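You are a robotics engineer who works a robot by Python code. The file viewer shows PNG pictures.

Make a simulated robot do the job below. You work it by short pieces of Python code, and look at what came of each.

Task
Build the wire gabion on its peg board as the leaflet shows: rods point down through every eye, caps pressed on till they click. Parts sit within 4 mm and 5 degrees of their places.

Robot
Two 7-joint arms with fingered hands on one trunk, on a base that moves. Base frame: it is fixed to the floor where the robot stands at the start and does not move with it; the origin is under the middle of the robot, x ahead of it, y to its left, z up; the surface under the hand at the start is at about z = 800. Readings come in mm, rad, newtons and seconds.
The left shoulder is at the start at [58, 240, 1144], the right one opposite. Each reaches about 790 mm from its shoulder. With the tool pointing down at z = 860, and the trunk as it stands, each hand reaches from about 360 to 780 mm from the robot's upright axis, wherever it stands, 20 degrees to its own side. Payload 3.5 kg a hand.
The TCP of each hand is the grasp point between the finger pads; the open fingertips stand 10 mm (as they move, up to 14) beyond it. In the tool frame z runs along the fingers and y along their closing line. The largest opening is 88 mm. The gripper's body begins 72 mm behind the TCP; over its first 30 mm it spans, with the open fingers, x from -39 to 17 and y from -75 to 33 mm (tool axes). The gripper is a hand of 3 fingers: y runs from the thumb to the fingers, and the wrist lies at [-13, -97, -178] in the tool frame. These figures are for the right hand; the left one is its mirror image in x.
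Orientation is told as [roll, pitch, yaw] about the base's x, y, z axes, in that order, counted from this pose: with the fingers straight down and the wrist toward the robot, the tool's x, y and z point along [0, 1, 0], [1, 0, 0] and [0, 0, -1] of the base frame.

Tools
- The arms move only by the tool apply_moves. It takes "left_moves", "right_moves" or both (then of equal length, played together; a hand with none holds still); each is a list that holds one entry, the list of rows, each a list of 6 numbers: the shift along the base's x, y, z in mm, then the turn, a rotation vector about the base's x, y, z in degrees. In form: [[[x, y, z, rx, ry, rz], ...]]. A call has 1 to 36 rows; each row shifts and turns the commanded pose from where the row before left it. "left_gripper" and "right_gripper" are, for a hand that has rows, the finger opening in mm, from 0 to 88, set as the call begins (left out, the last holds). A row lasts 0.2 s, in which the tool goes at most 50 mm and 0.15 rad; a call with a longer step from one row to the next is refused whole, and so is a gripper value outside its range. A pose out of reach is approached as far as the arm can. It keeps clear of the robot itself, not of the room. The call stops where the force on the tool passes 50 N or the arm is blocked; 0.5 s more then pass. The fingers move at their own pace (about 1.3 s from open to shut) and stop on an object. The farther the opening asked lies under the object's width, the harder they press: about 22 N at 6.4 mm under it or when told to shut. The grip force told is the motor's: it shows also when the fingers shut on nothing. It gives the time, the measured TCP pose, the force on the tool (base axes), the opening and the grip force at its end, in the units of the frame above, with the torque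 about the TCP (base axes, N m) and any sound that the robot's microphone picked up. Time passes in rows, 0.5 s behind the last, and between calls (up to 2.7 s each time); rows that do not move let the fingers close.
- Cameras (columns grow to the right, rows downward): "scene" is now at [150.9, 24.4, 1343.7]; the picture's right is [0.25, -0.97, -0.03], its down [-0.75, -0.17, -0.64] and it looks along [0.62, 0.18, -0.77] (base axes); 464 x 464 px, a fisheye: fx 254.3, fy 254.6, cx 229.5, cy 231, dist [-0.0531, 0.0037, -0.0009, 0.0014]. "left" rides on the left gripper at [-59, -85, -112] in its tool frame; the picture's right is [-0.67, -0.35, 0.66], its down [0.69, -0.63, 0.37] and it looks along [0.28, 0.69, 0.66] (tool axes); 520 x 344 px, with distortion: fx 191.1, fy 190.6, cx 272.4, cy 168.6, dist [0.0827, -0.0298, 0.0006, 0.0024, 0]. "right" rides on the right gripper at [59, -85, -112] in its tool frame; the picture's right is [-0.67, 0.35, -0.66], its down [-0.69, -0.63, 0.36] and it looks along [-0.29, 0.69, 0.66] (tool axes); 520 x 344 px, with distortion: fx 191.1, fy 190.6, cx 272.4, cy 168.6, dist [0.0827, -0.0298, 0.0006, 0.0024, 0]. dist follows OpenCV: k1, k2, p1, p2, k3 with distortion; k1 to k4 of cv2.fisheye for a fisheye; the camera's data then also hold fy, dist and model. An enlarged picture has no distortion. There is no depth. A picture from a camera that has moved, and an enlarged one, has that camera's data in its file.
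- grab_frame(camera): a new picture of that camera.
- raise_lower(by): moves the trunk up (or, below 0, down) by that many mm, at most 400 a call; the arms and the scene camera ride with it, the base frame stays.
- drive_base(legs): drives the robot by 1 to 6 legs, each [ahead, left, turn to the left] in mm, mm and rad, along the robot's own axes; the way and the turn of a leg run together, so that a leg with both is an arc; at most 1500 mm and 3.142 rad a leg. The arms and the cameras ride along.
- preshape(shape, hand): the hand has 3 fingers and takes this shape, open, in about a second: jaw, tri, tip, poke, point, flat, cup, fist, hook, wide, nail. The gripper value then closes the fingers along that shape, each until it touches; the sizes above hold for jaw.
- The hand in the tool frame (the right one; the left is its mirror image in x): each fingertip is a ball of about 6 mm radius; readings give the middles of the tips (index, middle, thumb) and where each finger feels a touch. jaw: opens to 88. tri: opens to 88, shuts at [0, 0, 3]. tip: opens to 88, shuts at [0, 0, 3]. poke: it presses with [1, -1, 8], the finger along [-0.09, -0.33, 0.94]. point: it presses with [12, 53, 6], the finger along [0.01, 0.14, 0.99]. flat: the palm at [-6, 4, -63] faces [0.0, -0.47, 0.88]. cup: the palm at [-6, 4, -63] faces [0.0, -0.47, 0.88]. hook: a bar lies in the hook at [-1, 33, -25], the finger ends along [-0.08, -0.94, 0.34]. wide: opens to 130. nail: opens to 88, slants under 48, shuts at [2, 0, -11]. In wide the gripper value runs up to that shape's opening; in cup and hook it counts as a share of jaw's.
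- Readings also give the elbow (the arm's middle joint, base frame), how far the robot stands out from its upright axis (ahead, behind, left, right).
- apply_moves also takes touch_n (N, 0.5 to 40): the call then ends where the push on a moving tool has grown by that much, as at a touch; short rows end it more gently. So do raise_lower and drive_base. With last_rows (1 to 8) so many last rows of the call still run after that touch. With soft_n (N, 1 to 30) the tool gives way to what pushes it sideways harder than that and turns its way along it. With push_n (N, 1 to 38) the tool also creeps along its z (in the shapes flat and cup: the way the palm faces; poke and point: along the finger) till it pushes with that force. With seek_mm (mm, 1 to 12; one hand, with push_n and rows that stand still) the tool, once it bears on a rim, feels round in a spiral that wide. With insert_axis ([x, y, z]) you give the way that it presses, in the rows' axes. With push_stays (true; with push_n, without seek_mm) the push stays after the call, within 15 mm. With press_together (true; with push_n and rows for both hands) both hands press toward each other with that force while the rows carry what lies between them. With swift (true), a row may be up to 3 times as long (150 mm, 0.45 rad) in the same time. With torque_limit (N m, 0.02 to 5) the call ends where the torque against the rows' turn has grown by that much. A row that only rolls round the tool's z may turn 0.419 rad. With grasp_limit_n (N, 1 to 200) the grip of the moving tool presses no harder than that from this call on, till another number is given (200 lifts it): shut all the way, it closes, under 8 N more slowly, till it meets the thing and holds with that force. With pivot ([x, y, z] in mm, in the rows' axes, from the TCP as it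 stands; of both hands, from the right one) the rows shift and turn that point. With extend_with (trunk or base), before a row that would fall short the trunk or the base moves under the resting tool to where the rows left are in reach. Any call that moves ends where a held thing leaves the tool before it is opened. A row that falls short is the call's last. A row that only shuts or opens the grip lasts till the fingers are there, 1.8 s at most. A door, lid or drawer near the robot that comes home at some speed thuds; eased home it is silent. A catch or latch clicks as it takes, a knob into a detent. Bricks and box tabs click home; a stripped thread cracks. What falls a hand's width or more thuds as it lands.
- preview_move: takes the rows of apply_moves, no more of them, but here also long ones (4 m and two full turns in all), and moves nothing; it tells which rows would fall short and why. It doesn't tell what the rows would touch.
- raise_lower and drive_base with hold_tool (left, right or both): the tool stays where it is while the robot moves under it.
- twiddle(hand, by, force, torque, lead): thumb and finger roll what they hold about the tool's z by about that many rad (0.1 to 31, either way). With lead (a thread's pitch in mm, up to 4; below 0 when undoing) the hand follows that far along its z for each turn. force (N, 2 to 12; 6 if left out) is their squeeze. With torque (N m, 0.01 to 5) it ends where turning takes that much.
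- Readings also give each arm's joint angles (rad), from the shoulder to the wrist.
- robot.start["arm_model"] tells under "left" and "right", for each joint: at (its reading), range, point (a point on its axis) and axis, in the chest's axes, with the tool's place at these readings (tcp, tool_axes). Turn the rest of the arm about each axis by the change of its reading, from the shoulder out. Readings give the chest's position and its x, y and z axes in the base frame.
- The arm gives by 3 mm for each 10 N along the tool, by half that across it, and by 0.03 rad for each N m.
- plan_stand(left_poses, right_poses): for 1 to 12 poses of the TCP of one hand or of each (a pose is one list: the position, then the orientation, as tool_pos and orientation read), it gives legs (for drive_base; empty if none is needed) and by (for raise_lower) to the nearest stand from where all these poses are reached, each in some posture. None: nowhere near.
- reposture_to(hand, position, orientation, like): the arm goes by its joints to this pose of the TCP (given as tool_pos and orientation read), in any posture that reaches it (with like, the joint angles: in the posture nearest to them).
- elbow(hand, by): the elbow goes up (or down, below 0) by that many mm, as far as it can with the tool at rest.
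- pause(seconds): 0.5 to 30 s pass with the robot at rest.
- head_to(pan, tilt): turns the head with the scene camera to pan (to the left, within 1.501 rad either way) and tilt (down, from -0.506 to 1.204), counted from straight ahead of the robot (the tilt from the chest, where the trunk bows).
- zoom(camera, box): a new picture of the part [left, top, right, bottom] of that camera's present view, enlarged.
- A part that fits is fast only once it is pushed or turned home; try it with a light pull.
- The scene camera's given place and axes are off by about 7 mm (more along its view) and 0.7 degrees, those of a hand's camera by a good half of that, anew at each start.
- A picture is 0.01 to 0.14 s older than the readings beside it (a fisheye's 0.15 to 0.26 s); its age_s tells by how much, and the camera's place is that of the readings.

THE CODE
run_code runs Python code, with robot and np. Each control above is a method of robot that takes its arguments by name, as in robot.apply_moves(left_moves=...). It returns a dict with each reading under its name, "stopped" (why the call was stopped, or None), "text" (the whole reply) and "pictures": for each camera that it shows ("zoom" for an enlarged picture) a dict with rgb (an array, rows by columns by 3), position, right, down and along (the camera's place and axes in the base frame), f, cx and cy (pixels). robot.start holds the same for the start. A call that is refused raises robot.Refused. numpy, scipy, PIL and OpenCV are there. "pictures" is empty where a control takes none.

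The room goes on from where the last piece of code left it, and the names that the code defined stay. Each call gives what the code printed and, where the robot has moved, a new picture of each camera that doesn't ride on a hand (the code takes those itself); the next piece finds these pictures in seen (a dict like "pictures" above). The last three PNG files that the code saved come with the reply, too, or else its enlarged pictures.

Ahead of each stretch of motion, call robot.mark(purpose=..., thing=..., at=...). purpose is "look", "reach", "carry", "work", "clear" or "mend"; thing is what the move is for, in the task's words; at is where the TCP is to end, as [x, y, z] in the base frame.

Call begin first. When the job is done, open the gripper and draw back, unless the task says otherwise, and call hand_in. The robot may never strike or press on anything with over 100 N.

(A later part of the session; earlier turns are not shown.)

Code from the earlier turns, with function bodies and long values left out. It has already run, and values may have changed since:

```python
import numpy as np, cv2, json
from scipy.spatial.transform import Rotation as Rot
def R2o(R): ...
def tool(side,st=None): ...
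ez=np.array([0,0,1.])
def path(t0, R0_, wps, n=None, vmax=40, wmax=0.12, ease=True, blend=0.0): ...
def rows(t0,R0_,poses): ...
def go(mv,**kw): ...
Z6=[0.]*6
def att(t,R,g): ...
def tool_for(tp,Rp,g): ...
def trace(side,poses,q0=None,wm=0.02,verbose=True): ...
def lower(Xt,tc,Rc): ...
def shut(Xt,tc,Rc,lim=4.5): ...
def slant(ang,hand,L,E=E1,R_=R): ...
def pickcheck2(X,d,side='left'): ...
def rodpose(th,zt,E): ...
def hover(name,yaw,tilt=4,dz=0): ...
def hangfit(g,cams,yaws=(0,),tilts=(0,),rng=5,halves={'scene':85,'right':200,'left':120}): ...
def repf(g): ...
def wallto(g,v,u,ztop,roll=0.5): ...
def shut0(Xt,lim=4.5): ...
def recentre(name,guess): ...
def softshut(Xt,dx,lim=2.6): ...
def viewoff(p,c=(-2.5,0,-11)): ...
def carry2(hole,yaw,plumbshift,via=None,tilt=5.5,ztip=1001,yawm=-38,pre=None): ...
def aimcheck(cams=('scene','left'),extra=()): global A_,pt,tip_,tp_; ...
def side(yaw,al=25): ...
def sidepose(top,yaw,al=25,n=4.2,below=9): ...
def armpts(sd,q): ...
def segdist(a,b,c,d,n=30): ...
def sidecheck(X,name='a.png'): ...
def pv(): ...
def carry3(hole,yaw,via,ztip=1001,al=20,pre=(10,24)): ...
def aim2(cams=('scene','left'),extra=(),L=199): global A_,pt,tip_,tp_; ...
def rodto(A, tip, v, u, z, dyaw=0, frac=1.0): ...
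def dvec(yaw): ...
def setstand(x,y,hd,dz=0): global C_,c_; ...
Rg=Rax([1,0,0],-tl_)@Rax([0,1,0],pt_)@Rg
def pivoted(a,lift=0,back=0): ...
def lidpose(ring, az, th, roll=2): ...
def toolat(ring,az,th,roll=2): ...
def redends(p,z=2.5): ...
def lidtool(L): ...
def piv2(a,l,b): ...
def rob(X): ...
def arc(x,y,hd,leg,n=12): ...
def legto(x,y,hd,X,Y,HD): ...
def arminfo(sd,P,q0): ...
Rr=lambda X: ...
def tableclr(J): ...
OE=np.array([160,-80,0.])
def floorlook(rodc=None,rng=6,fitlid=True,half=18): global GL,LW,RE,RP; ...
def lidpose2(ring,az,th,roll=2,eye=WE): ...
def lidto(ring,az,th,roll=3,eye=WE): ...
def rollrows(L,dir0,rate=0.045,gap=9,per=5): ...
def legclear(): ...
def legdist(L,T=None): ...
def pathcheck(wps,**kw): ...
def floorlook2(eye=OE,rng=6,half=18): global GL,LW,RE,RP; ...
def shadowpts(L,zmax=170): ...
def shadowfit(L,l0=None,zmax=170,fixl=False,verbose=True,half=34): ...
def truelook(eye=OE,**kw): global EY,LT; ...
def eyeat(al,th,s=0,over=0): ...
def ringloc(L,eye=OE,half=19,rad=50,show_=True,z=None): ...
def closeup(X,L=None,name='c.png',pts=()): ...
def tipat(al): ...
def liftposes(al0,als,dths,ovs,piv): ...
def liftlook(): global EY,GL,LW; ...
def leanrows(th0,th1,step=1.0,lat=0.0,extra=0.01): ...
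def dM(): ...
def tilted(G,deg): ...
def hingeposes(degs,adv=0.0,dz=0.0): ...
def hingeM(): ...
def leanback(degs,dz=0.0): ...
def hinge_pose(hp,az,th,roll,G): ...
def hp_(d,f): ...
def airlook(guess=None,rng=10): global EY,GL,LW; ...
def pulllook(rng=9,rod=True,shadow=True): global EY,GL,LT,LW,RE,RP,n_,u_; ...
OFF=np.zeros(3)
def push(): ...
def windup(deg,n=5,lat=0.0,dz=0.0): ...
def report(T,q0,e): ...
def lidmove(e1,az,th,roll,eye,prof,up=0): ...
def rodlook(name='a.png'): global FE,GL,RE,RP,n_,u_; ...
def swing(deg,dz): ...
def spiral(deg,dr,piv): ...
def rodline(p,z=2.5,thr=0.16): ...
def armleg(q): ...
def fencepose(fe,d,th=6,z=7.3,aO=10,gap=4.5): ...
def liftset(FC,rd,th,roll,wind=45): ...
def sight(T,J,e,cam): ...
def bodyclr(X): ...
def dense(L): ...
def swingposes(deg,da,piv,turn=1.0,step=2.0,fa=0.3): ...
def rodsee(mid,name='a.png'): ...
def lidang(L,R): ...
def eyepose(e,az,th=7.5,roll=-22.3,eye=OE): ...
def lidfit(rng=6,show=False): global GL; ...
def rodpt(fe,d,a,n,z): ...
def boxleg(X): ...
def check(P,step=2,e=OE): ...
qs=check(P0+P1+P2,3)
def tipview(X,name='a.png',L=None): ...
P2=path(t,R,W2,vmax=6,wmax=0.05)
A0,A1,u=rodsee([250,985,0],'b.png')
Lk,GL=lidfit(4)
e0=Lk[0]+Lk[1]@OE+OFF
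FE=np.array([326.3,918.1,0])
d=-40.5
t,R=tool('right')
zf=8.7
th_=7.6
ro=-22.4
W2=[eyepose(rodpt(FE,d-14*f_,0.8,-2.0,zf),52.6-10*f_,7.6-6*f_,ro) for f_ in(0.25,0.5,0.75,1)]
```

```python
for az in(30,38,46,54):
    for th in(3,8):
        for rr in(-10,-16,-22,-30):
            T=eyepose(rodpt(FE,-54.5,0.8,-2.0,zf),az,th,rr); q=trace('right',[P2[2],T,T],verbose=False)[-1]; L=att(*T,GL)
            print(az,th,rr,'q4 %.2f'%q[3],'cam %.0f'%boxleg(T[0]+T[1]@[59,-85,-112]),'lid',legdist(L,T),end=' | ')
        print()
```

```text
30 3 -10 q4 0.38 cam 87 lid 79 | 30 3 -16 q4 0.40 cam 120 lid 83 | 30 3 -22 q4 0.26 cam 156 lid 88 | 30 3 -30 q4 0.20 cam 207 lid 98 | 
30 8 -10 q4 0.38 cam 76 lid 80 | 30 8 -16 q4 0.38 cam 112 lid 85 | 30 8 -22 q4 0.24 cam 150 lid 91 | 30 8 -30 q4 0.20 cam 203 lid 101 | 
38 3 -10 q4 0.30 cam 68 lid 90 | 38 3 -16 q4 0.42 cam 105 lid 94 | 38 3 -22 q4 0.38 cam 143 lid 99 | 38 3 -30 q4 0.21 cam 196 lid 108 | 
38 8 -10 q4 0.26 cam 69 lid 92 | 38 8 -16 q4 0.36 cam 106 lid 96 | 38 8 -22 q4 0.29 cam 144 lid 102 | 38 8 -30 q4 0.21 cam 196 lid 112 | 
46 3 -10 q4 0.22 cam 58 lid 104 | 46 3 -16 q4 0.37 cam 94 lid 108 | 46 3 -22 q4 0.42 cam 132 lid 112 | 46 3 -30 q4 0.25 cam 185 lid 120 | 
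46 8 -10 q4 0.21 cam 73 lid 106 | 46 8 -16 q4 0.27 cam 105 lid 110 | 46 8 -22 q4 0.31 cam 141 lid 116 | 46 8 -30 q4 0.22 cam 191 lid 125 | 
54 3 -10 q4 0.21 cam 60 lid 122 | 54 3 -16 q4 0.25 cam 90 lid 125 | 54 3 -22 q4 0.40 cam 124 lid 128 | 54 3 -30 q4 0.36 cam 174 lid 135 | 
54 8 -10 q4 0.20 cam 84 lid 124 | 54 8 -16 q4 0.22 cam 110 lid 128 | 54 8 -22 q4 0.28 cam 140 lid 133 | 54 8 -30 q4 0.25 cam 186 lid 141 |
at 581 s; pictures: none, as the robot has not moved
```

```python
Lk,GL=lidfit(4); e0=Lk[0]+Lk[1]@OE+OFF; u_=dvec(d); n_=np.cross(ez,u_)
t,R=tool('right'); th_=4; rr=-37
W=[eyepose(e0-2*n_+3*u_+[0,0,12],54,7,-23),eyepose(rodpt(FE,d,60,6,26),62,5.5,-30),eyepose(rodpt(FE,d,114,14,22),70,th_,rr),eyepose(rodpt(FE,d,116,15,12.5),70,th_,rr)]
P1=path(t,R,W,vmax=20,wmax=0.07,blend=0.4)
W2=[eyepose(rodpt(FE,d,116,n,9.5),az,th_,rr) for n,az in((10,71),(-15,77),(-41,84))]
P2=path(*P1[-1],W2,vmax=7,wmax=0.05)
qs=check(P1+P2,2)
```

```text
OE [ 173.1 1046.5    9.1] WE [295.4 963.   69.7] az,th,roll [ 52.6   7.6 -22.4] grip rot [-30.4  -1.9  -5.4] score 0.33
0 OE [ 174.  1044.1   16.8] WE [297.2 962.7  78.4] lid-leg 99 wrist [121. 931. 356.] arm-leg 146 cam-leg 131 body 353 err 0.1 [0.49, 0.81, -0.99, 0.83, -0.29, -1.6, -0.13]
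2 OE [ 204.1 1024.1   23.3] WE [329.8 957.1  96.1] lid-leg 91 wrist [137. 913. 360.] arm-leg 130 cam-leg 119 body 356 err 0.1 [0.45, 0.86, -1.04, 0.9, -0.35, -1.63, -0.15]
4 OE [ 237.8 1003.9   24.1] WE [363.2 952.  108.8] lid-leg 93 wrist [155. 893. 358.] arm-leg 125 cam-leg 104 body 354 err 0.1 [0.43, 0.87, -1.09, 0.9, -0.42, -1.65, -0.15]
6 OE [270.9 985.5  20.2] WE [393.2 948.1 116.2] lid-leg 99 wrist [172. 871. 348.] arm-leg 123 cam-leg 89 body 336 err 0.1 [0.42, 0.83, -1.16, 0.82, -0.49, -1.67, -0.14]
8 OE [270.7 982.3  11.1] WE [393.3 945.9 107.2] lid-leg 96 wrist [172. 867. 339.] arm-leg 122 cam-leg 87 body 332 err 0.1 [0.43, 0.78, -1.17, 0.73, -0.52, -1.66, -0.11]
10 OE [264.6 975.1   9.5] WE [388.6 943.3 105.6] lid-leg 91 wrist [171. 856. 337.] arm-leg 123 cam-leg 84 body 315 err 0.1 [0.42, 0.78, -1.18, 0.75, -0.54, -1.69, -0.1]
12 OE [258.4 967.8   9.5] WE [383.6 941.  105.6] lid-leg 87 wrist [169. 845. 337.] arm-leg 126 cam-leg 82 body 298 err 0.1 [0.4, 0.78, -1.18, 0.79, -0.56, -1.72, -0.09]
14 OE [252.2 960.6   9.5] WE [378.3 938.9 105.6] lid-leg 82 wrist [168. 835. 337.] arm-leg 128 cam-leg 81 body 282 err 0.1 [0.38, 0.79, -1.19, 0.82, -0.59, -1.75, -0.09]
16 OE [246.4 953.6   9.5] WE [373.3 937.3 105.6] lid-leg 79 wrist [168. 824. 337.] arm-leg 129 cam-leg 81 body 264 err 0.1 [0.37, 0.79, -1.19, 0.84, -0.62, -1.78, -0.08]
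18 OE [240.4 946.6   9.5] WE [367.9 935.8 105.6] lid-leg 76 wrist [168. 814. 337.] arm-leg 128 cam-leg 82 body 247 err 0.1 [0.36, 0.78, -1.2, 0.86, -0.65, -1.8, -0.08]
20 OE [235.8 941.5   9.5] WE [363.6 934.8 105.6] lid-leg 73 wrist [167. 807. 337.] arm-leg 127 cam-leg 83 body 235 err 0.1 [0.35, 0.78, -1.21, 0.87, -0.67, -1.82, -0.08]
at 581 s; pictures: 5950_zoom.png, 5951_zoom.png, 5952_zoom.png
```

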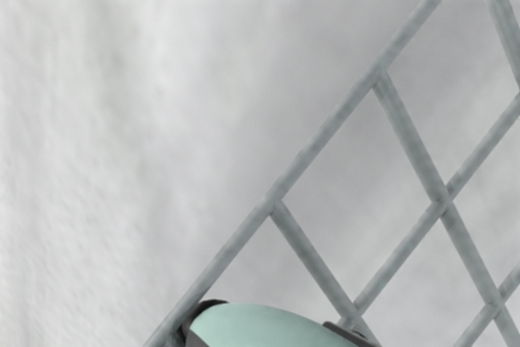

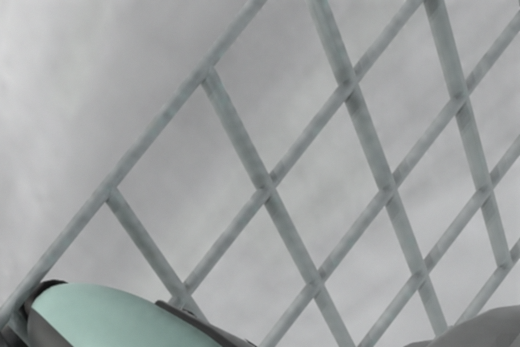

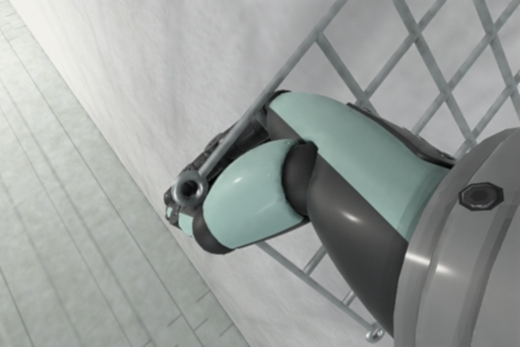

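```python
robot.mark(purpose='mend',thing='rod on the floor',at=[float(v) for v in P2[-1][0]])
r=go({'right_moves':[rows(t,R,P1)+[Z6,Z6]]})
Lk,GL=lidfit(4); e0=Lk[0]+Lk[1]@OE+OFF; print('a %.1f n %.1f'%((e0-FE)@u_+200,(e0-FE)@n_))
assert 8.5<e0[2]<16 and 7<(e0-FE)@n_<24
t,R=tool('right')
W2=[eyepose(rodpt(FE,d,116,n,9.3),az,th_,rr) for n,az in((9,71),(-15,77),(-40,84))]
P2=path(t,R,W2,vmax=7,wmax=0.05)
r=go({'right_moves':[rows(t,R,P2)+[Z6,Z6]]})
A0,A1,u=rodsee([225,955,0]); Lk,GL=lidfit(4)
```

```text
stopped: None clock 582.7
right [208.6, 1067.8, 362.5] [133.1, 46.35, 43.03] F [0.3, -0.8, -3.1] M [0.18, 0.1, 0.0] w 5.2 g 21.7 q [0.424, 0.801, -1.162, 0.757, -0.518, -1.656, -0.108] elb [160.3, 817.7, 623.6]
  > left_mean force: [0.24, 0.05, -0.68]
  > right_mean force: [0.19, 0.44, -3.05]
  > right_touch: [[7.6, 18.5, -61.3], [-10.1, 22.0, -60.0], [0.1, -15.4, -32.5]]
  > right joints allow a turn about the tool's z of: [1.047, -0.349]
OE [264.3 982.   12.1] WE [388.9 945.6 105.7] az,th,roll [ 70.4   4.6 -35.9] grip rot [-30.8  -1.6  -4.5] score 0.30
a 111.3 n 8.4
stopped: None clock 585.8
right [154.4, 1010.7, 359.4] [132.12, 45.44, 55.69] F [-0.5, 0.1, -3.8] M [0.14, 0.14, -0.01] w 4.5 g 22.2 q [0.367, 0.789, -1.258, 0.862, -0.614, -1.848, -0.063] elb [172.1, 797.9, 625.2]
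  > left_mean force: [-0.13, -0.01, -0.15]
  > right_mean force: [-0.02, -0.11, -2.38]
  > right_touch: [[8.0, 19.3, -60.2], [-10.5, 22.2, -60.1], [1.5, -15.2, -32.6]]
  > right joints allow a turn about the tool's z of: [1.047, -0.524]
scene [ 139.2 1005.6    2.5] [293.9 879.5   2.5] 199.6 dir -39.16
left [ 135.1 1005.2    2.5] [287.2 881.2   2.5] 196.3 dir -39.19
OE [233.8 940.    8.1] WE [362.2 933.1 103.3] az,th,roll [ 83.4   4.7 -36.7] grip rot [-31.5  -1.6  -4.1] score 0.31
at 586 s; pictures: scene, a.png
```

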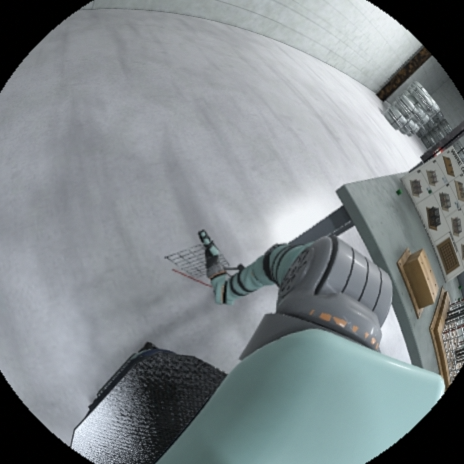

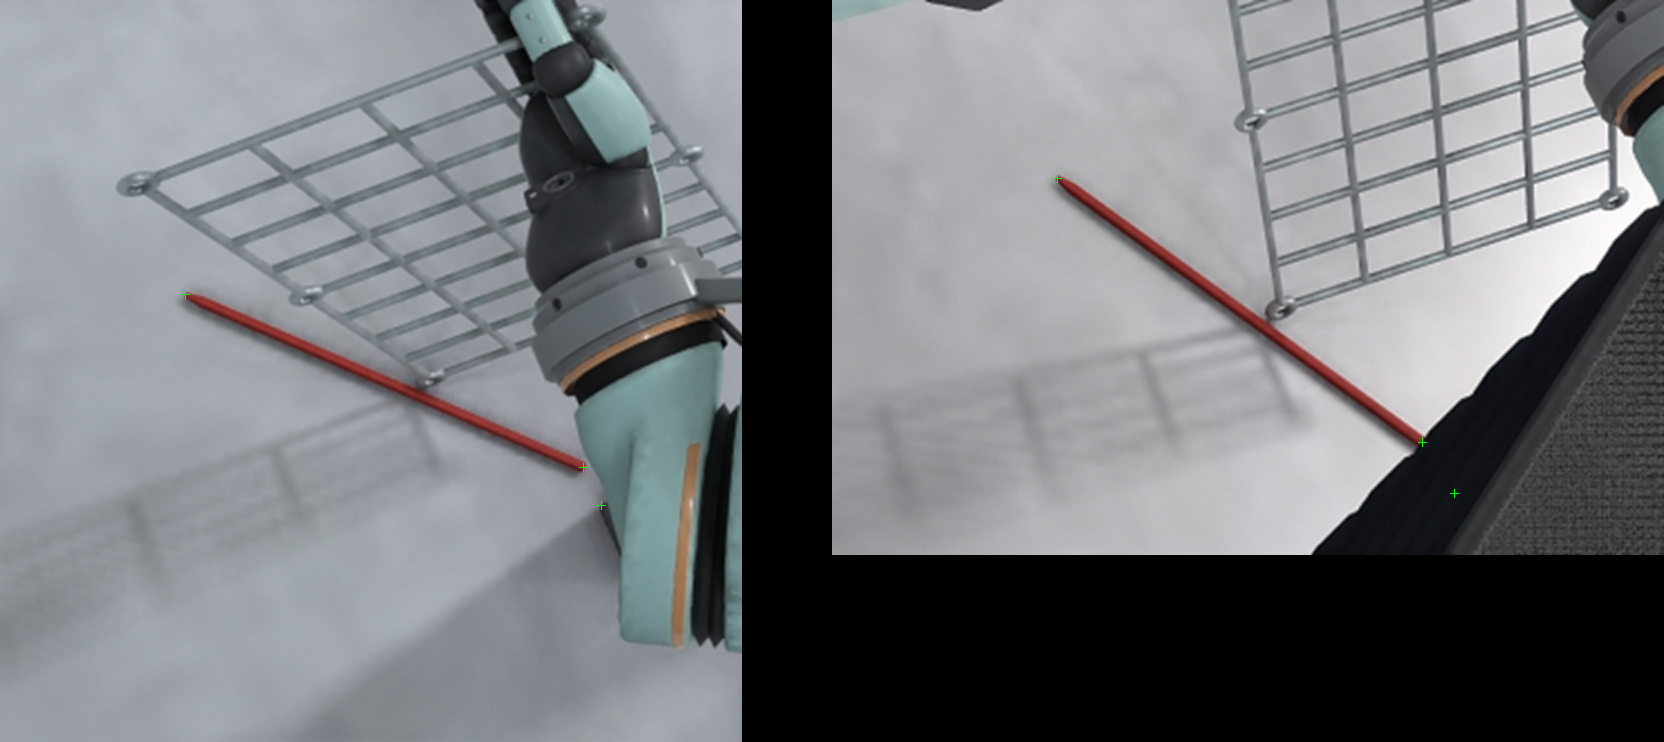

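```python
FE=A1*[1,1,0]; d=np.degrees(np.arctan2(u[1],u[0])); u_=u.copy(); n_=np.cross(ez,u_); e0=Lk[0]+Lk[1]@OE+OFF
t,R=tool('right'); th_=4; zf=9.6
W=[eyepose(rodpt(FE,d,105,13,14),82,th_,-36),eyepose(rodpt(FE,d,32,15,14),74,th_,-27),eyepose(rodpt(FE,d,26,12,zf),73,th_,-26)]
P1=path(t,R,W,vmax=20,wmax=0.07,blend=0.4)
fe=FE.copy(); W2=[]
for k in range(1,10):
    fe=fe-np.cross(ez,dvec(d+2*k-1))*108*np.radians(2); W2.append(eyepose(rodpt(fe,d+2*k,26-k,5,zf),73+2*k,th_,-26))
print(fe,d+18)
P2=path(*P1[-1],W2,vmax=8,wmax=0.05); qs=check(P1+P2,4)
assert min(boxleg(T[0]+T[1]@[59,-85,-112]) for T in P1+P2)>60
robot.mark(purpose='mend',thing='rod on the floor',at=[float(v) for v in P2[-1][0]])
r=go({'right_moves':[rows(t,R,P1+P2)+[Z6,Z6]]})
A0,A1,u=rodsee([185,895,0]); Lk,GL=lidfit(4); print('flat end',A0+199.6*u)
```

```text
[277.  850.3   0. ] -21.155421428303995
0 OE [228.9 949.5  12.5] WE [358.  938.1 106.4] lid-leg 77 wrist [161. 816. 341.] arm-leg 125 cam-leg 89 body 248 err 0.1 [0.37, 0.81, -1.23, 0.91, -0.6, -1.85, -0.09]
4 OE [166.6 998.7   9.6] WE [305.5 961.3  79.6] lid-leg 99 wrist [132. 861. 342.] arm-leg 136 cam-leg 109 body 303 err 0.1 [0.42, 0.8, -1.13, 0.9, -0.52, -1.78, -0.03]
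8 OE [150.6 981.4   9.6] WE [291.5 952.2  79.6] lid-leg 91 wrist [125. 842. 342.] arm-leg 133 cam-leg 113 body 276 err 0.1 [0.4, 0.79, -1.13, 0.96, -0.56, -1.82, -0.04]
12 OE [134.1 961.7   9.6] WE [277.1 945.2  79.6] lid-leg 86 wrist [121. 821. 342.] arm-leg 130 cam-leg 118 body 244 err 0.1 [0.37, 0.79, -1.15, 1.0, -0.63, -1.86, -0.04]
16 OE [119.4 940.5   9.6] WE [263.3 936.8  79.6] lid-leg 82 wrist [119. 799. 342.] arm-leg 128 cam-leg 124 body 210 err 0.1 [0.35, 0.78, -1.17, 1.04, -0.7, -1.9, -0.04]
20 OE [108.1 921.    9.6] WE [251.8 928.4  79.6] lid-leg 80 wrist [118. 780. 342.] arm-leg 128 cam-leg 130 body 180 err 0.0 [0.32, 0.77, -1.19, 1.06, -0.77, -1.92, -0.04]
stopped: None clock 590.5
right [88.9, 977.1, 371.0] [146.96, 48.76, 73.51] F [-0.3, -0.7, -3.0] M [0.14, 0.09, 0.04] w 2.7 g 22.3 q [0.353, 0.78, -1.255, 1.047, -0.696, -1.97, -0.002] elb [169.9, 791.7, 625.8]
  > left_mean force: [0.04, 0.06, 0.37]
  > right_mean force: [0.12, -0.62, -3.15]
  > right_touch: [[8.2, 19.3, -61.1], [-10.1, 22.0, -59.7], [-0.3, -10.3, -27.9]]
  > right joints allow a turn about the tool's z of: [1.222, -0.873]
scene [131.1 995.    2.5] [218.4 924.2   2.5] 112.4 dir -39.01
left [126.7 995.    2.5] [273.1 875.4   2.5] 189.1 dir -39.26
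OE [113.1 881.3  16.9] WE [255.6 886.7  89.3] az,th,roll [ 86.3  11.3 -27.5] grip rot [-40.2  -0.4  -4.5] score 0.31
flat end [286.1 869.4   2.5]
at 591 s; pictures: scene, a.png
```

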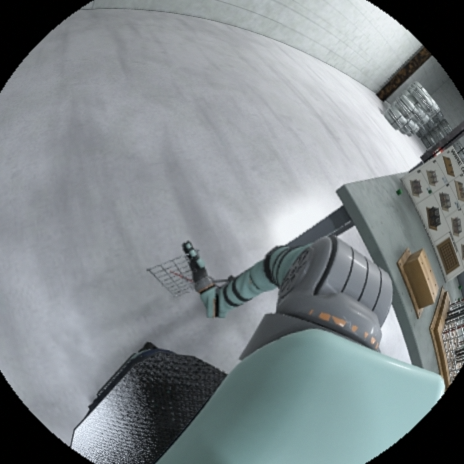

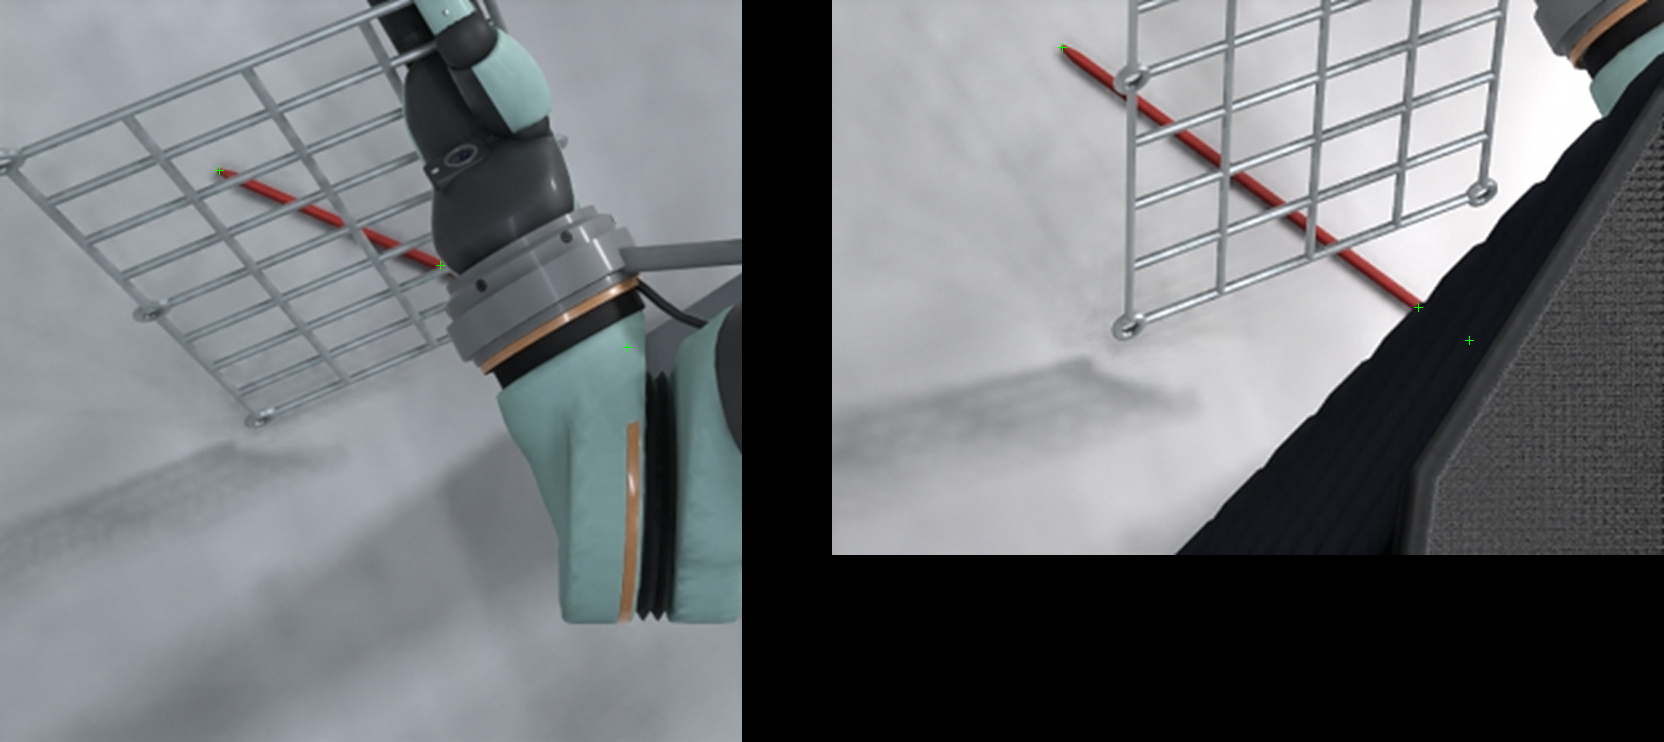

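```python
FE=(A0+199.6*u)*[1,1,0]; d=-39.1; u_=dvec(d); n_=np.cross(ez,u_)
Lk,GL=lidfit(4); e0=Lk[0]+Lk[1]@OE+OFF; t,R=tool('right')
def eyeG(e,az,th,roll,G,eye=OE): return tool_for(*lidpose2(np.array(e,float)-OFF,az,th,roll,eye),G)
ro=-24
W=[eyeG(e0+[5,20,8],85,9,-27,GL),eyeG(rodpt(FE,d,30,10,24),72,1,ro,GL),eyeG(rodpt(FE,d,30,20,11),70,0,ro,GL)]
P1=path(t,R,W,vmax=22,wmax=0.07,blend=0.4); qs=check(P1,3)
ef=rodpt(FE,d,30,20,7.6)
Pp=[eyeG(ef,70,-ph,ro,tilted(GL,ph)) for ph in(0,2,4,6,8,10,11)]
G11=tilted(GL,11); G0=GL; GL=G11
fe=FE.copy(); W2=[eyeG(rodpt(fe,d,28,6,7.6),71,-11,ro,G11)]
for k in range(1,9):
    fe=fe-np.cross(ez,dvec(d+2*k-1))*108*np.radians(2); W2.append(eyeG(rodpt(fe,d+2*k,28-k,5,7.6),71+2*k,-11,ro,G11))
print(fe,d+16); P2=path(*Pp[-1],W2,vmax=8,wmax=0.05); check([Pp[-1]]+P2,4); GL=G0
```

```text
OE [113.1 881.3  16.9] WE [255.6 886.7  89.3] az,th,roll [ 86.3  11.3 -27.5] grip rot [-40.2  -0.4  -4.5] score 0.31
0 OE [116.1 893.4  21.4] WE [259.  894.8  93.5] lid-leg 48 wrist [123. 783. 343.] arm-leg 126 cam-leg 125 body 182 err 0.0 [0.34, 0.79, -1.23, 1.05, -0.7, -1.98, 0.0]
3 OE [142.1 950.3  23.4] WE [284.1 923.2  91.9] lid-leg 63 wrist [135. 807. 331.] arm-leg 137 cam-leg 103 body 243 err 0.1 [0.33, 0.73, -1.08, 0.9, -0.66, -2.01, 0.1]
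6 OE [166.8 992.1  11. ] WE [304.2 942.1  76.1] lid-leg 79 wrist [140. 827. 307.] arm-leg 156 cam-leg 91 body 289 err 0.1 [0.41, 0.57, -0.99, 0.54, -0.65, -1.98, 0.25]
[270.6 843.6   0. ] -23.1
0 OE [166.8 992.1   7.6] WE [299.9 930.4  71.5] lid-leg 68 wrist [108. 775. 296.] arm-leg 196 cam-leg 125 body 233 err 0.1 [0.35, 0.49, -0.95, 0.59, -0.57, -2.15, 0.27]
4 OE [147.2 972.9   7.6] WE [283.8 919.5  71.5] lid-leg 59 wrist [101. 753. 295.] arm-leg 202 cam-leg 136 body 202 err 0.0 [0.31, 0.46, -0.92, 0.63, -0.65, -2.19, 0.27]
8 OE [126.7 948.6   7.6] WE [268.4 910.8  71.5] lid-leg 56 wrist [106. 725. 295.] arm-leg 207 cam-leg 143 body 161 err 0.0 [0.27, 0.44, -0.91, 0.63, -0.77, -2.22, 0.3]
12 OE [109.  922.2   7.6] WE [254.1 900.2  71.5] lid-leg 56 wrist [113. 698. 295.] arm-leg 216 cam-leg 150 body 119 err 0.0 [0.22, 0.4, -0.88, 0.6, -0.91, -2.25, 0.35]
13 OE [107.  918.8   7.6] WE [252.3 898.8  71.5] lid-leg 56 wrist [114. 694. 295.] arm-leg 217 cam-leg 151 body 114 err 0.0 [0.22, 0.39, -0.87, 0.59, -0.93, -2.25, 0.35]
at 591 s; pictures: 5975_zoom.png, 5976_zoom.png, 5977_zoom.png
```

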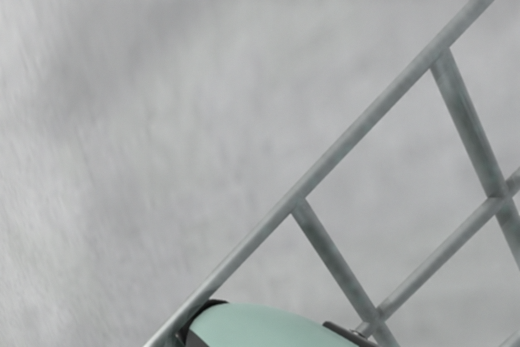

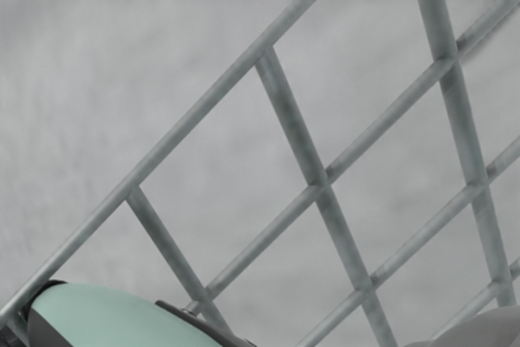

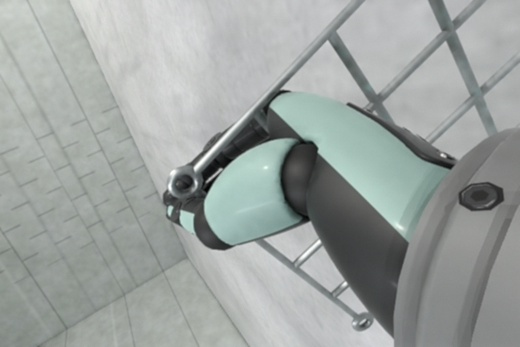

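```python
robot.mark(purpose='mend',thing='rod on the floor',at=[float(v) for v in P1[-1][0]])
r=go({'right_moves':[rows(t,R,P1)+[Z6,Z6]]})
Lk,GL=lidfit(6); e0=Lk[0]+Lk[1]@OE+OFF; print('a %.1f n %.1f'%((e0-FE)@u_+200,(e0-FE)@n_))
```

```text
stopped: None clock 592.8
right [167.0, 1016.3, 377.3] [154.18, 38.1, 61.82] F [0.1, 1.2, -2.0] M [0.11, 0.02, 0.0] w 0.9 g 22.1 q [0.41, 0.583, -1.016, 0.546, -0.621, -1.993, 0.255] elb [122.0, 780.2, 591.9]
  > left_mean force: [-0.01, -0.11, 0.25]
  > right_mean force: [-0.07, 0.15, -2.88]
  > right_touch: [[8.6, 18.7, -61.2], [-9.6, 21.1, -60.2], [1.1, -7.7, -24.9]]
  > right joints allow a turn about the tool's z of: [0.698, -0.175]
OE [158.2 962.6  13.7] WE [294.6 911.8  80.1] az,th,roll [ 67.1   5.4 -24.7] grip rot [-46.4   0.3  -4.4] score 0.29
a 41.9 n -8.3
at 593 s; pictures: scene, 5979_zoom.png, 5980_zoom.png, 5981_zoom.png
```

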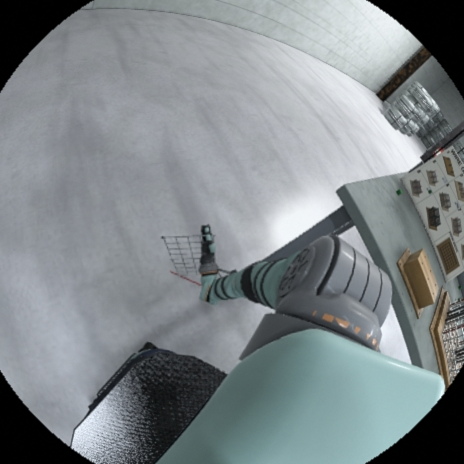

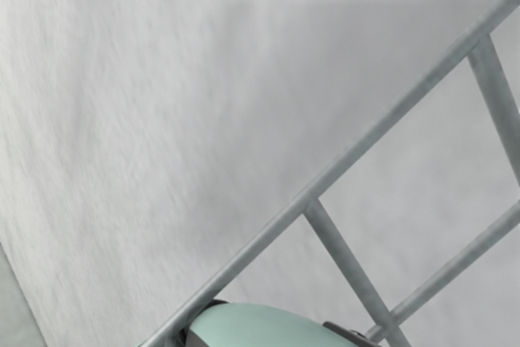

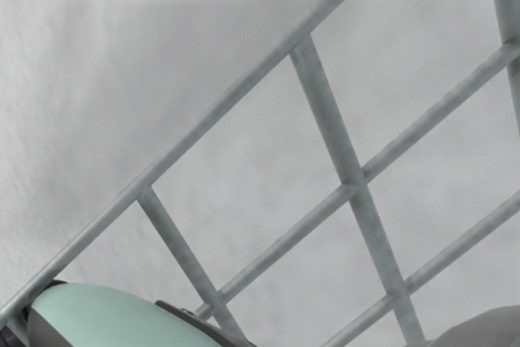

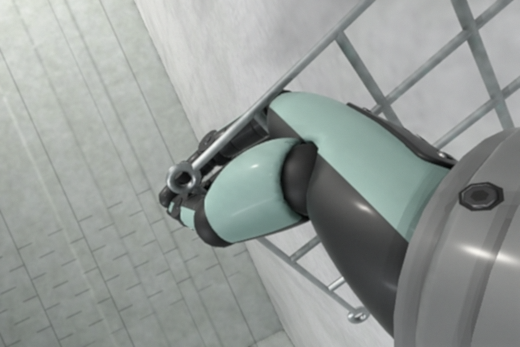

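```python
t,R=tool('right'); Gs=tilted(GL,22); print(np.degrees(Rot.from_matrix(Gs[1]@Rg.T).as_rotvec()).round(1))
T0=eyeG(rodpt(FE,d,30,30,32),70,0,-25,Gs); print(T0[0],T0[1][:,2],np.degrees(R2o(T0[1])))
P1=path(t,R,[(t+[0,0,18],R),T0],vmax=22,wmax=0.08,blend=0.5); qs=check(P1,3)
robot.mark(purpose='mend',thing='lid',at=[float(v) for v in T0[0]])
r=go({'right_moves':[rows(t,R,P1)]})
r=go({'right_moves':[[Z6]*7]},right_gripper=16)
r=go({'right_moves':[[Z6]*4]},right_gripper=0)
GL=Gs; Lk,GL=lidfit(9,True); e0=Lk[0]+Lk[1]@OE+OFF; print('a %.1f n %.1f'%((e0-FE)@u_+200,(e0-FE)@n_))
```

```text
[-24.6  -1.8  -6.2]
[ 176.8 1040.2  389.1] [0.  0.9 0.5] [148.9  52.2  51.7]
0 OE [158.2 962.6  23. ] WE [294.6 911.8  89.4] lid-leg 50 wrist [141. 828. 316.] arm-leg 155 cam-leg 91 body 278 err 0.0 [0.38, 0.64, -1.0, 0.67, -0.62, -2.01, 0.2]
3 OE [140.7 924.6  40.8] WE [277.  874.6 108.1] lid-leg 20 wrist [131. 837. 352.] arm-leg 118 cam-leg 97 body 239 err 0.0 [0.32, 0.81, -1.01, 1.03, -0.53, -1.89, -0.02]
5 OE [129.2 904.2  50.5] WE [265.4 854.6 118.1] lid-leg 28 wrist [126. 845. 368.] arm-leg 105 cam-leg 101 body 216 err 0.1 [0.31, 0.88, -1.01, 1.15, -0.47, -1.81, -0.1]
stopped: None clock 594.5
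right [176.8, 1039.5, 388.3] [148.51, 52.08, 51.22] F [-0.2, -0.4, -2.4] M [0.27, -0.08, 0.01] w 0.3 g 22.1 q [0.326, 0.888, -1.047, 1.152, -0.422, -1.84, -0.082] elb [191.5, 812.0, 649.0]
  > right_touch: [[7.7, 18.0, -62.0], [-9.7, 22.7, -61.5], [0.7, -2.2, -23.4]]
  > right joints allow a turn about the tool's z of: [1.396, -0.873]
stopped: None clock 598.5
right [176.8, 1040.7, 389.9] [149.54, 52.14, 51.91] F [0.4, -0.4, 0.0] M [0.12, 0.0, -0.01] w 15.3 g 0.9 q [0.323, 0.888, -1.044, 1.152, -0.426, -1.841, -0.073] elb [193.9, 814.4, 647.2]
  > left_mean force: [0.08, -0.07, 0.16]
  > right_mean force: [0.01, 0.12, -0.68]
  > right_touch: [[8.0, 19.7, -58.4], [-10.5, 22.3, -57.2], [5.4, -19.3, -32.1]]
  > right joints allow a turn about the tool's z of: [1.396, -0.873]
stopped: None clock 599.7
right [176.7, 1041.0, 389.8] [149.54, 52.14, 51.91] F [0.0, -0.4, 0.0] M [0.13, -0.01, 0.02] w 10.5 g 22.0 q [0.325, 0.887, -1.044, 1.15, -0.428, -1.841, -0.073] elb [191.6, 812.5, 648.7]
  > left_mean force: [0.12, 0.23, -0.03]
  > right_mean force: [0.17, -0.04, -0.29]
  > right_touch: [[8.2, 19.9, -59.3], [-9.7, 21.5, -59.2], [2.1, -14.3, -33.1]]
  > right joints allow a turn about the tool's z of: [1.396, -0.873]
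OE [158.8 976.8  31.8] WE [296.4 928.3  97.4] az,th,roll [ 68.1   5.4 -24.3] grip rot [-30.3  -2.   -5. ] score 0.35
a 33.4 n 3.1
at 600 s; pictures: scene, b.png
```

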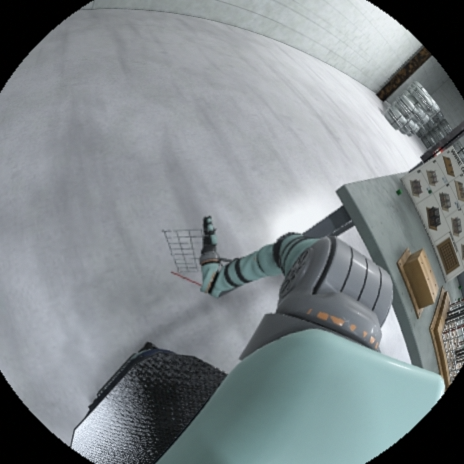

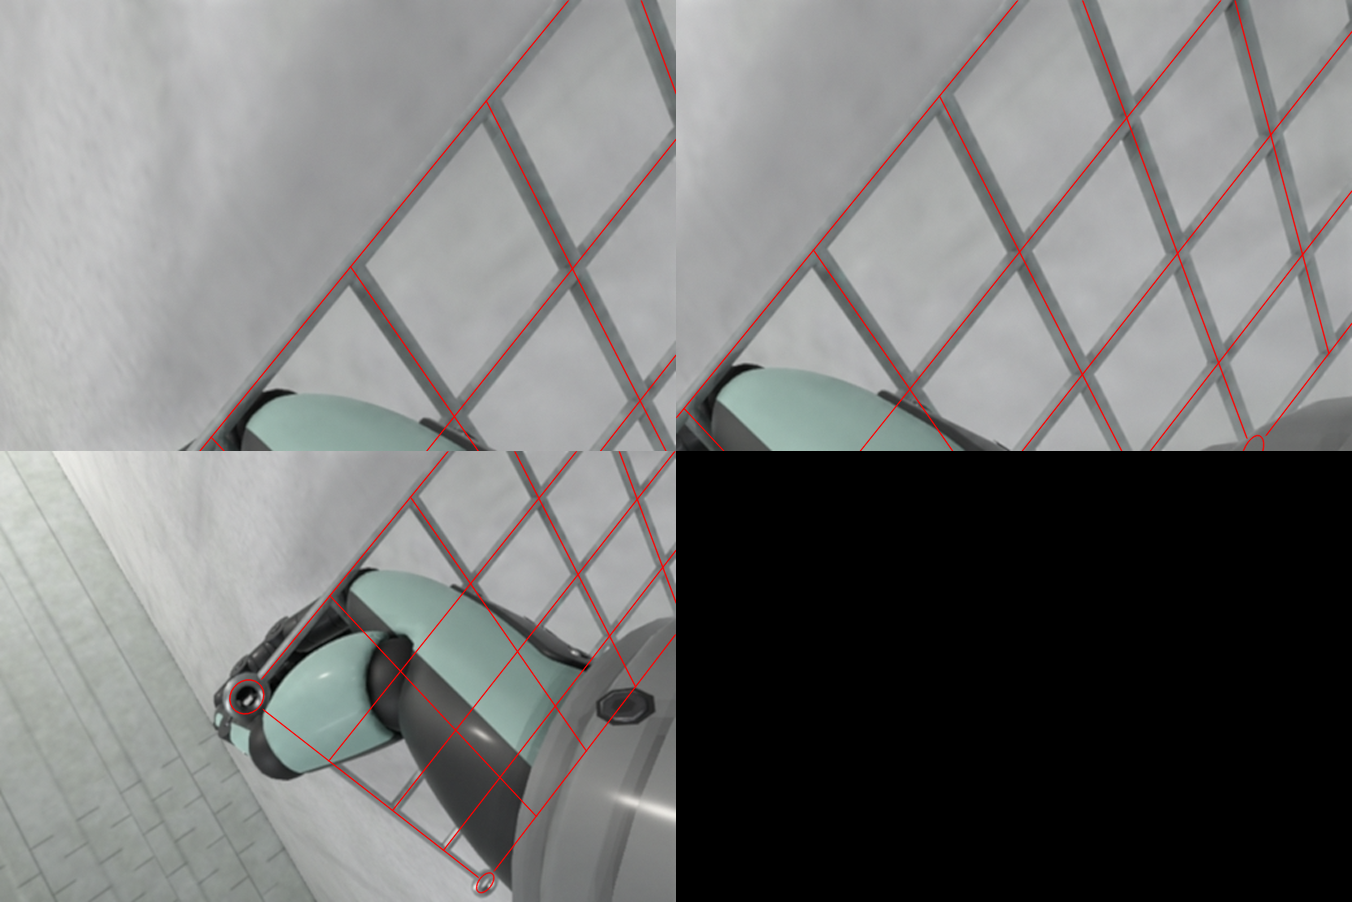

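```python
FZ0=-0.4
t,R=tool('right'); ro=-24.3; G4=tilted(GL,3.5); G0=GL
W=[eyeG(rodpt(FE,d,30,24,24),69,-2,ro,GL),eyeG(rodpt(FE,d,30,20,8.2),70,-5,ro,GL)]
P1=path(t,R,W,vmax=14,wmax=0.06,blend=0.3)
fe=FE.copy(); W2=[eyeG(rodpt(fe,d,29,14,7.4),70,-8.5,ro,G4),eyeG(rodpt(fe,d,28,6,7.4),71,-8.5,ro,G4)]
for k in range(1,8):
    fe=fe-np.cross(ez,dvec(d+2*k-1))*108*np.radians(2); W2.append(eyeG(rodpt(fe,d+2*k,28-k,5,7.4),71+1.5*k,-8.5,ro,G4))
print(fe,d+14); P2=path(*P1[-1],W2,vmax=8,wmax=0.05); check(P1,3); GL=G4; qs=check(P2,4)
robot.mark(purpose='mend',thing='rod on the floor',at=[float(v) for v in P2[-1][0]])
r=go({'right_moves':[rows(t,R,P1+P2)+[Z6,Z6]]})
A0,A1,u=rodsee([185,905,0]); Lk,GL=lidfit(6); print('flat end',A0+199.6*u)
```

```text
[272.2 847.1   0. ] -25.1
0 OE [160.9 980.2  29.8] WE [298.  930.6  95.6] lid-leg 68 wrist [124. 842. 363.] arm-leg 110 cam-leg 102 body 290 err 0.1 [0.32, 0.86, -1.03, 1.12, -0.44, -1.86, -0.06]
3 OE [168.5 994.   18. ] WE [303.7 939.3  83.8] lid-leg 76 wrist [120. 817. 331.] arm-leg 142 cam-leg 106 body 279 err 0.1 [0.33, 0.71, -0.99, 0.91, -0.53, -1.98, 0.06]
5 OE [166.8 992.1   8.2] WE [301.9 936.8  73.8] lid-leg 74 wrist [117. 805. 315.] arm-leg 164 cam-leg 111 body 264 err 0.1 [0.34, 0.62, -0.98, 0.77, -0.57, -2.01, 0.12]
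0 OE [ 170.8 1004.9    9.7] WE [305.6 949.   75.2] lid-leg 86 wrist [114. 802. 314.] arm-leg 164 cam-leg 113 body 259 err 0.1 [0.35, 0.62, -1.01, 0.78, -0.53, -2.03, 0.13]
4 OE [154.2 980.2   7.4] WE [289.4 924.6  72.5] lid-leg 63 wrist [ 99. 775. 311.] arm-leg 173 cam-leg 131 body 228 err 0.0 [0.31, 0.57, -0.96, 0.81, -0.57, -2.09, 0.12]
8 OE [132.9 956.6   7.4] WE [272.2 912.3  72.5] lid-leg 55 wrist [ 95. 748. 311.] arm-leg 177 cam-leg 142 body 191 err 0.0 [0.26, 0.54, -0.95, 0.84, -0.67, -2.12, 0.13]
12 OE [114.3 930.8   7.4] WE [256.8 898.2  72.5] lid-leg 52 wrist [ 94. 720. 311.] arm-leg 185 cam-leg 153 body 153 err 0.0 [0.22, 0.51, -0.95, 0.85, -0.78, -2.14, 0.13]
13 OE [112.2 927.5   7.4] WE [255.  896.3  72.5] lid-leg 52 wrist [ 94. 716. 311.] arm-leg 186 cam-leg 155 body 148 err 0.0 [0.21, 0.51, -0.94, 0.84, -0.8, -2.14, 0.13]
stopped: None clock 605.0
right [103.0, 909.4, 369.4] [153.04, 41.54, 66.63] F [1.6, -0.6, 1.0] M [0.16, -0.21, 0.03] w 9.5 g 22.2 q [0.243, 0.525, -1.03, 0.84, -0.677, -2.206, 0.171] elb [139.7, 725.8, 592.9]
  > left_mean force: [-0.08, 0.22, 0.01]
  > right_mean force: [0.22, 0.33, 0.54]
  > right_touch: [[6.4, 19.7, -58.9], [-10.0, 22.7, -58.2], [1.8, -16.1, -33.5]]
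  > right joints allow a turn about the tool's z of: [1.222, -0.524]
scene [ 92.  930.    2.5] [215.9 876.2   2.5] 135.0 dir -23.51
left [ 92.4 932.3   2.5] [248.1 863.8   2.5] 170.1 dir -23.74
OE [117.5 923.5   7.6] WE [256.9 880.8  73.6] az,th,roll [ 76.6  -8.  -24.6] grip rot [-29.3   1.8  -7.4] score 0.35
flat end [275.1 850.4   2.5]
at 605 s; pictures: scene, a.png
```

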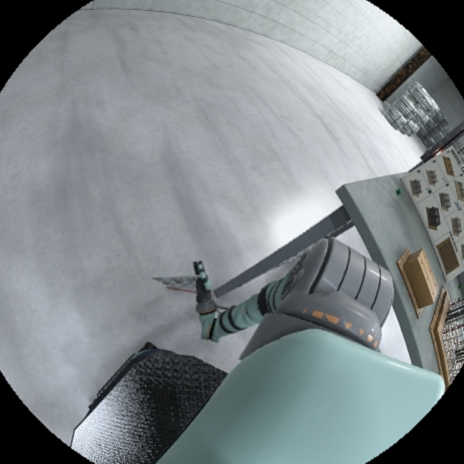

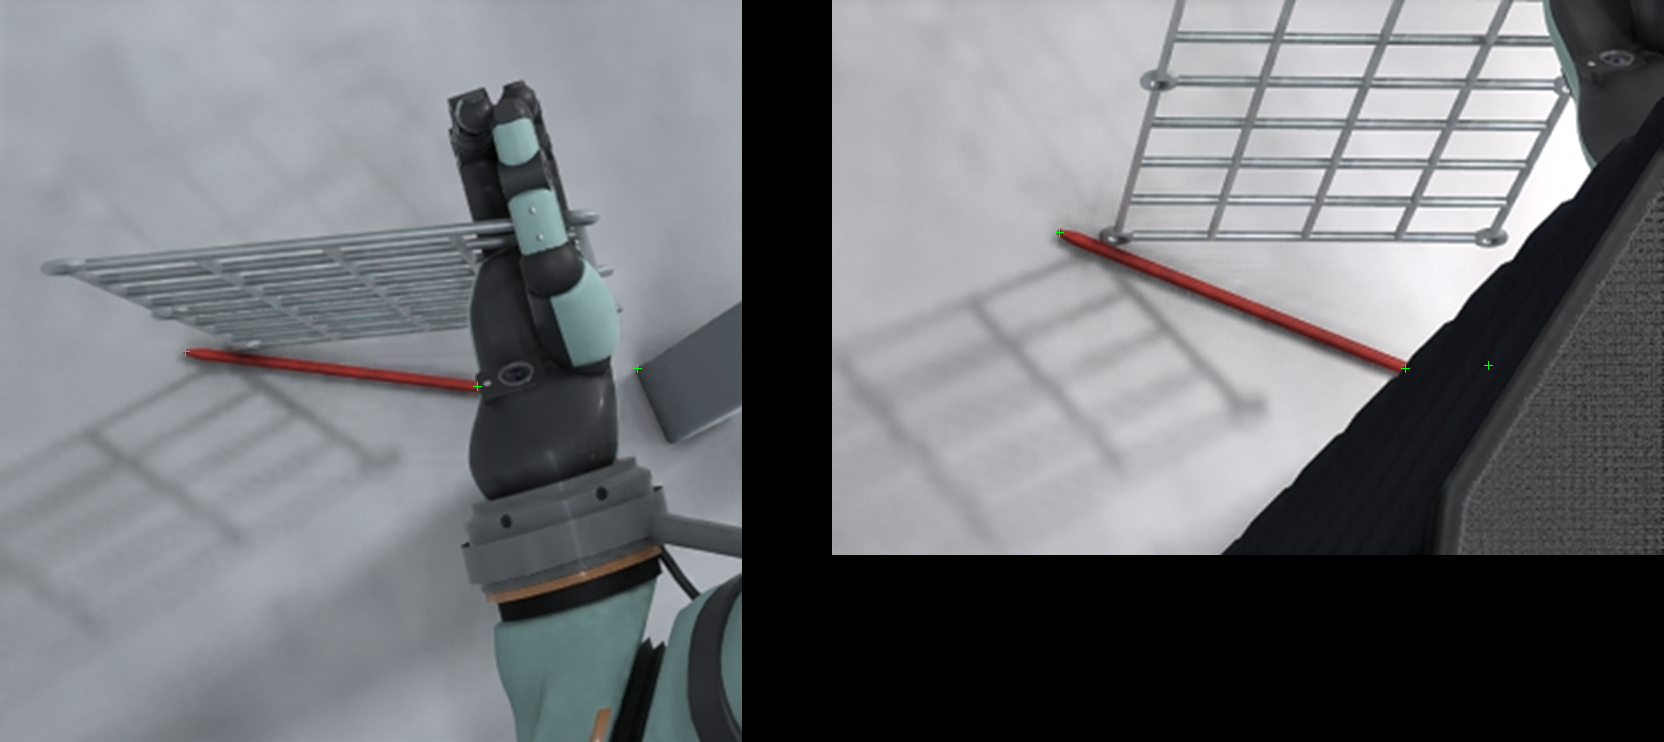

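```python
FE=(A0+199.6*u)*[1,1,0]; d=np.degrees(np.arctan2(u[1],u[0])); t,R=tool('right'); az0,th0,ro=lidang(Lk,R)
fe=FE.copy(); W2=[]
for k,a_ in enumerate((20,14,8,4,2.5)):
    fe=fe-np.cross(ez,dvec(d+2*k+1))*(80 if k<3 else 35)*np.radians(2); W2.append(eyeG(rodpt(fe,d+2*k+2,a_,4.5,7.7),az0+0.4*(k+1),th0,ro,GL))
print(fe,d+10); P2=path(t,R,W2,vmax=8,wmax=0.05); qs=check(P2,3)
robot.mark(purpose='mend',thing='rod on the floor',at=[float(v) for v in P2[-1][0]])
r=go({'right_moves':[rows(t,R,P2)+[Z6,Z6]]})
A0,A1,u=rodsee([180,870,0]); Lk,GL=lidfit(6); print('flat end',A0+199.6*u); e0=Lk[0]+Lk[1]@OE+OFF; print('a %.1f n %.1f'%((e0-A0)@u,(e0-A0)@np.cross(ez,u))); tipview(A0,'b.png')
```

```text
[271.5 840.2   0. ] -13.505767038281522
0 OE [114.4 921.7   7.7] WE [253.9 879.3  73.6] lid-leg 43 wrist [ 92. 713. 311.] arm-leg 184 cam-leg 158 body 154 err 0.0 [0.24, 0.52, -1.02, 0.85, -0.7, -2.2, 0.15]
3 OE [ 96.6 909.5   7.7] WE [236.6 869.   73.7] lid-leg 57 wrist [ 77. 701. 311.] arm-leg 192 cam-leg 177 body 137 err 0.0 [0.22, 0.49, -0.99, 0.87, -0.76, -2.2, 0.11]
6 OE [ 82.1 893.9   7.7] WE [222.7 855.7  73.7] lid-leg 70 wrist [ 66. 685. 311.] arm-leg 203 cam-leg 194 body 118 err 0.0 [0.19, 0.45, -0.95, 0.88, -0.84, -2.2, 0.09]
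7 OE [ 80.5 890.7   7.7] WE [221.3 852.9  73.7] lid-leg 72 wrist [ 65. 682. 311.] arm-leg 206 cam-leg 197 body 114 err 0.0 [0.18, 0.44, -0.94, 0.87, -0.86, -2.2, 0.08]
stopped: None clock 607.1
right [67.1, 877.6, 369.0] [153.04, 41.71, 68.24] F [0.2, 0.5, -0.3] M [0.23, -0.12, 0.01] w 10.2 g 22.1 q [0.218, 0.463, -1.038, 0.876, -0.712, -2.271, 0.131] elb [131.9, 708.4, 587.4]
  > left_mean force: [-0.22, -0.38, 0.19]
  > right_mean force: [0.67, 0.47, 0.34]
  > right_touch: [[6.4, 20.2, -59.3], [-9.7, 23.2, -57.7], [1.7, -15.9, -34.4]]
  > right joints allow a turn about the tool's z of: [1.222, -0.524]
scene [ 77.7 889.4   2.5] [270.3 838.1   2.5] 199.3 dir -14.92
left [ 78.  891.4   2.5] [221.2 852.9   2.5] 148.3 dir -15.06
OE [ 80.9 893.    8.9] WE [221.3 853.5  74.8] az,th,roll [ 78.2  -8.5 -24.6] grip rot [-28.7   2.   -7.6] score 0.33
flat end [270.6 838.    2.5]
a 2.2 n 4.3
at 607 s; pictures: scene, a.png, b.png
```

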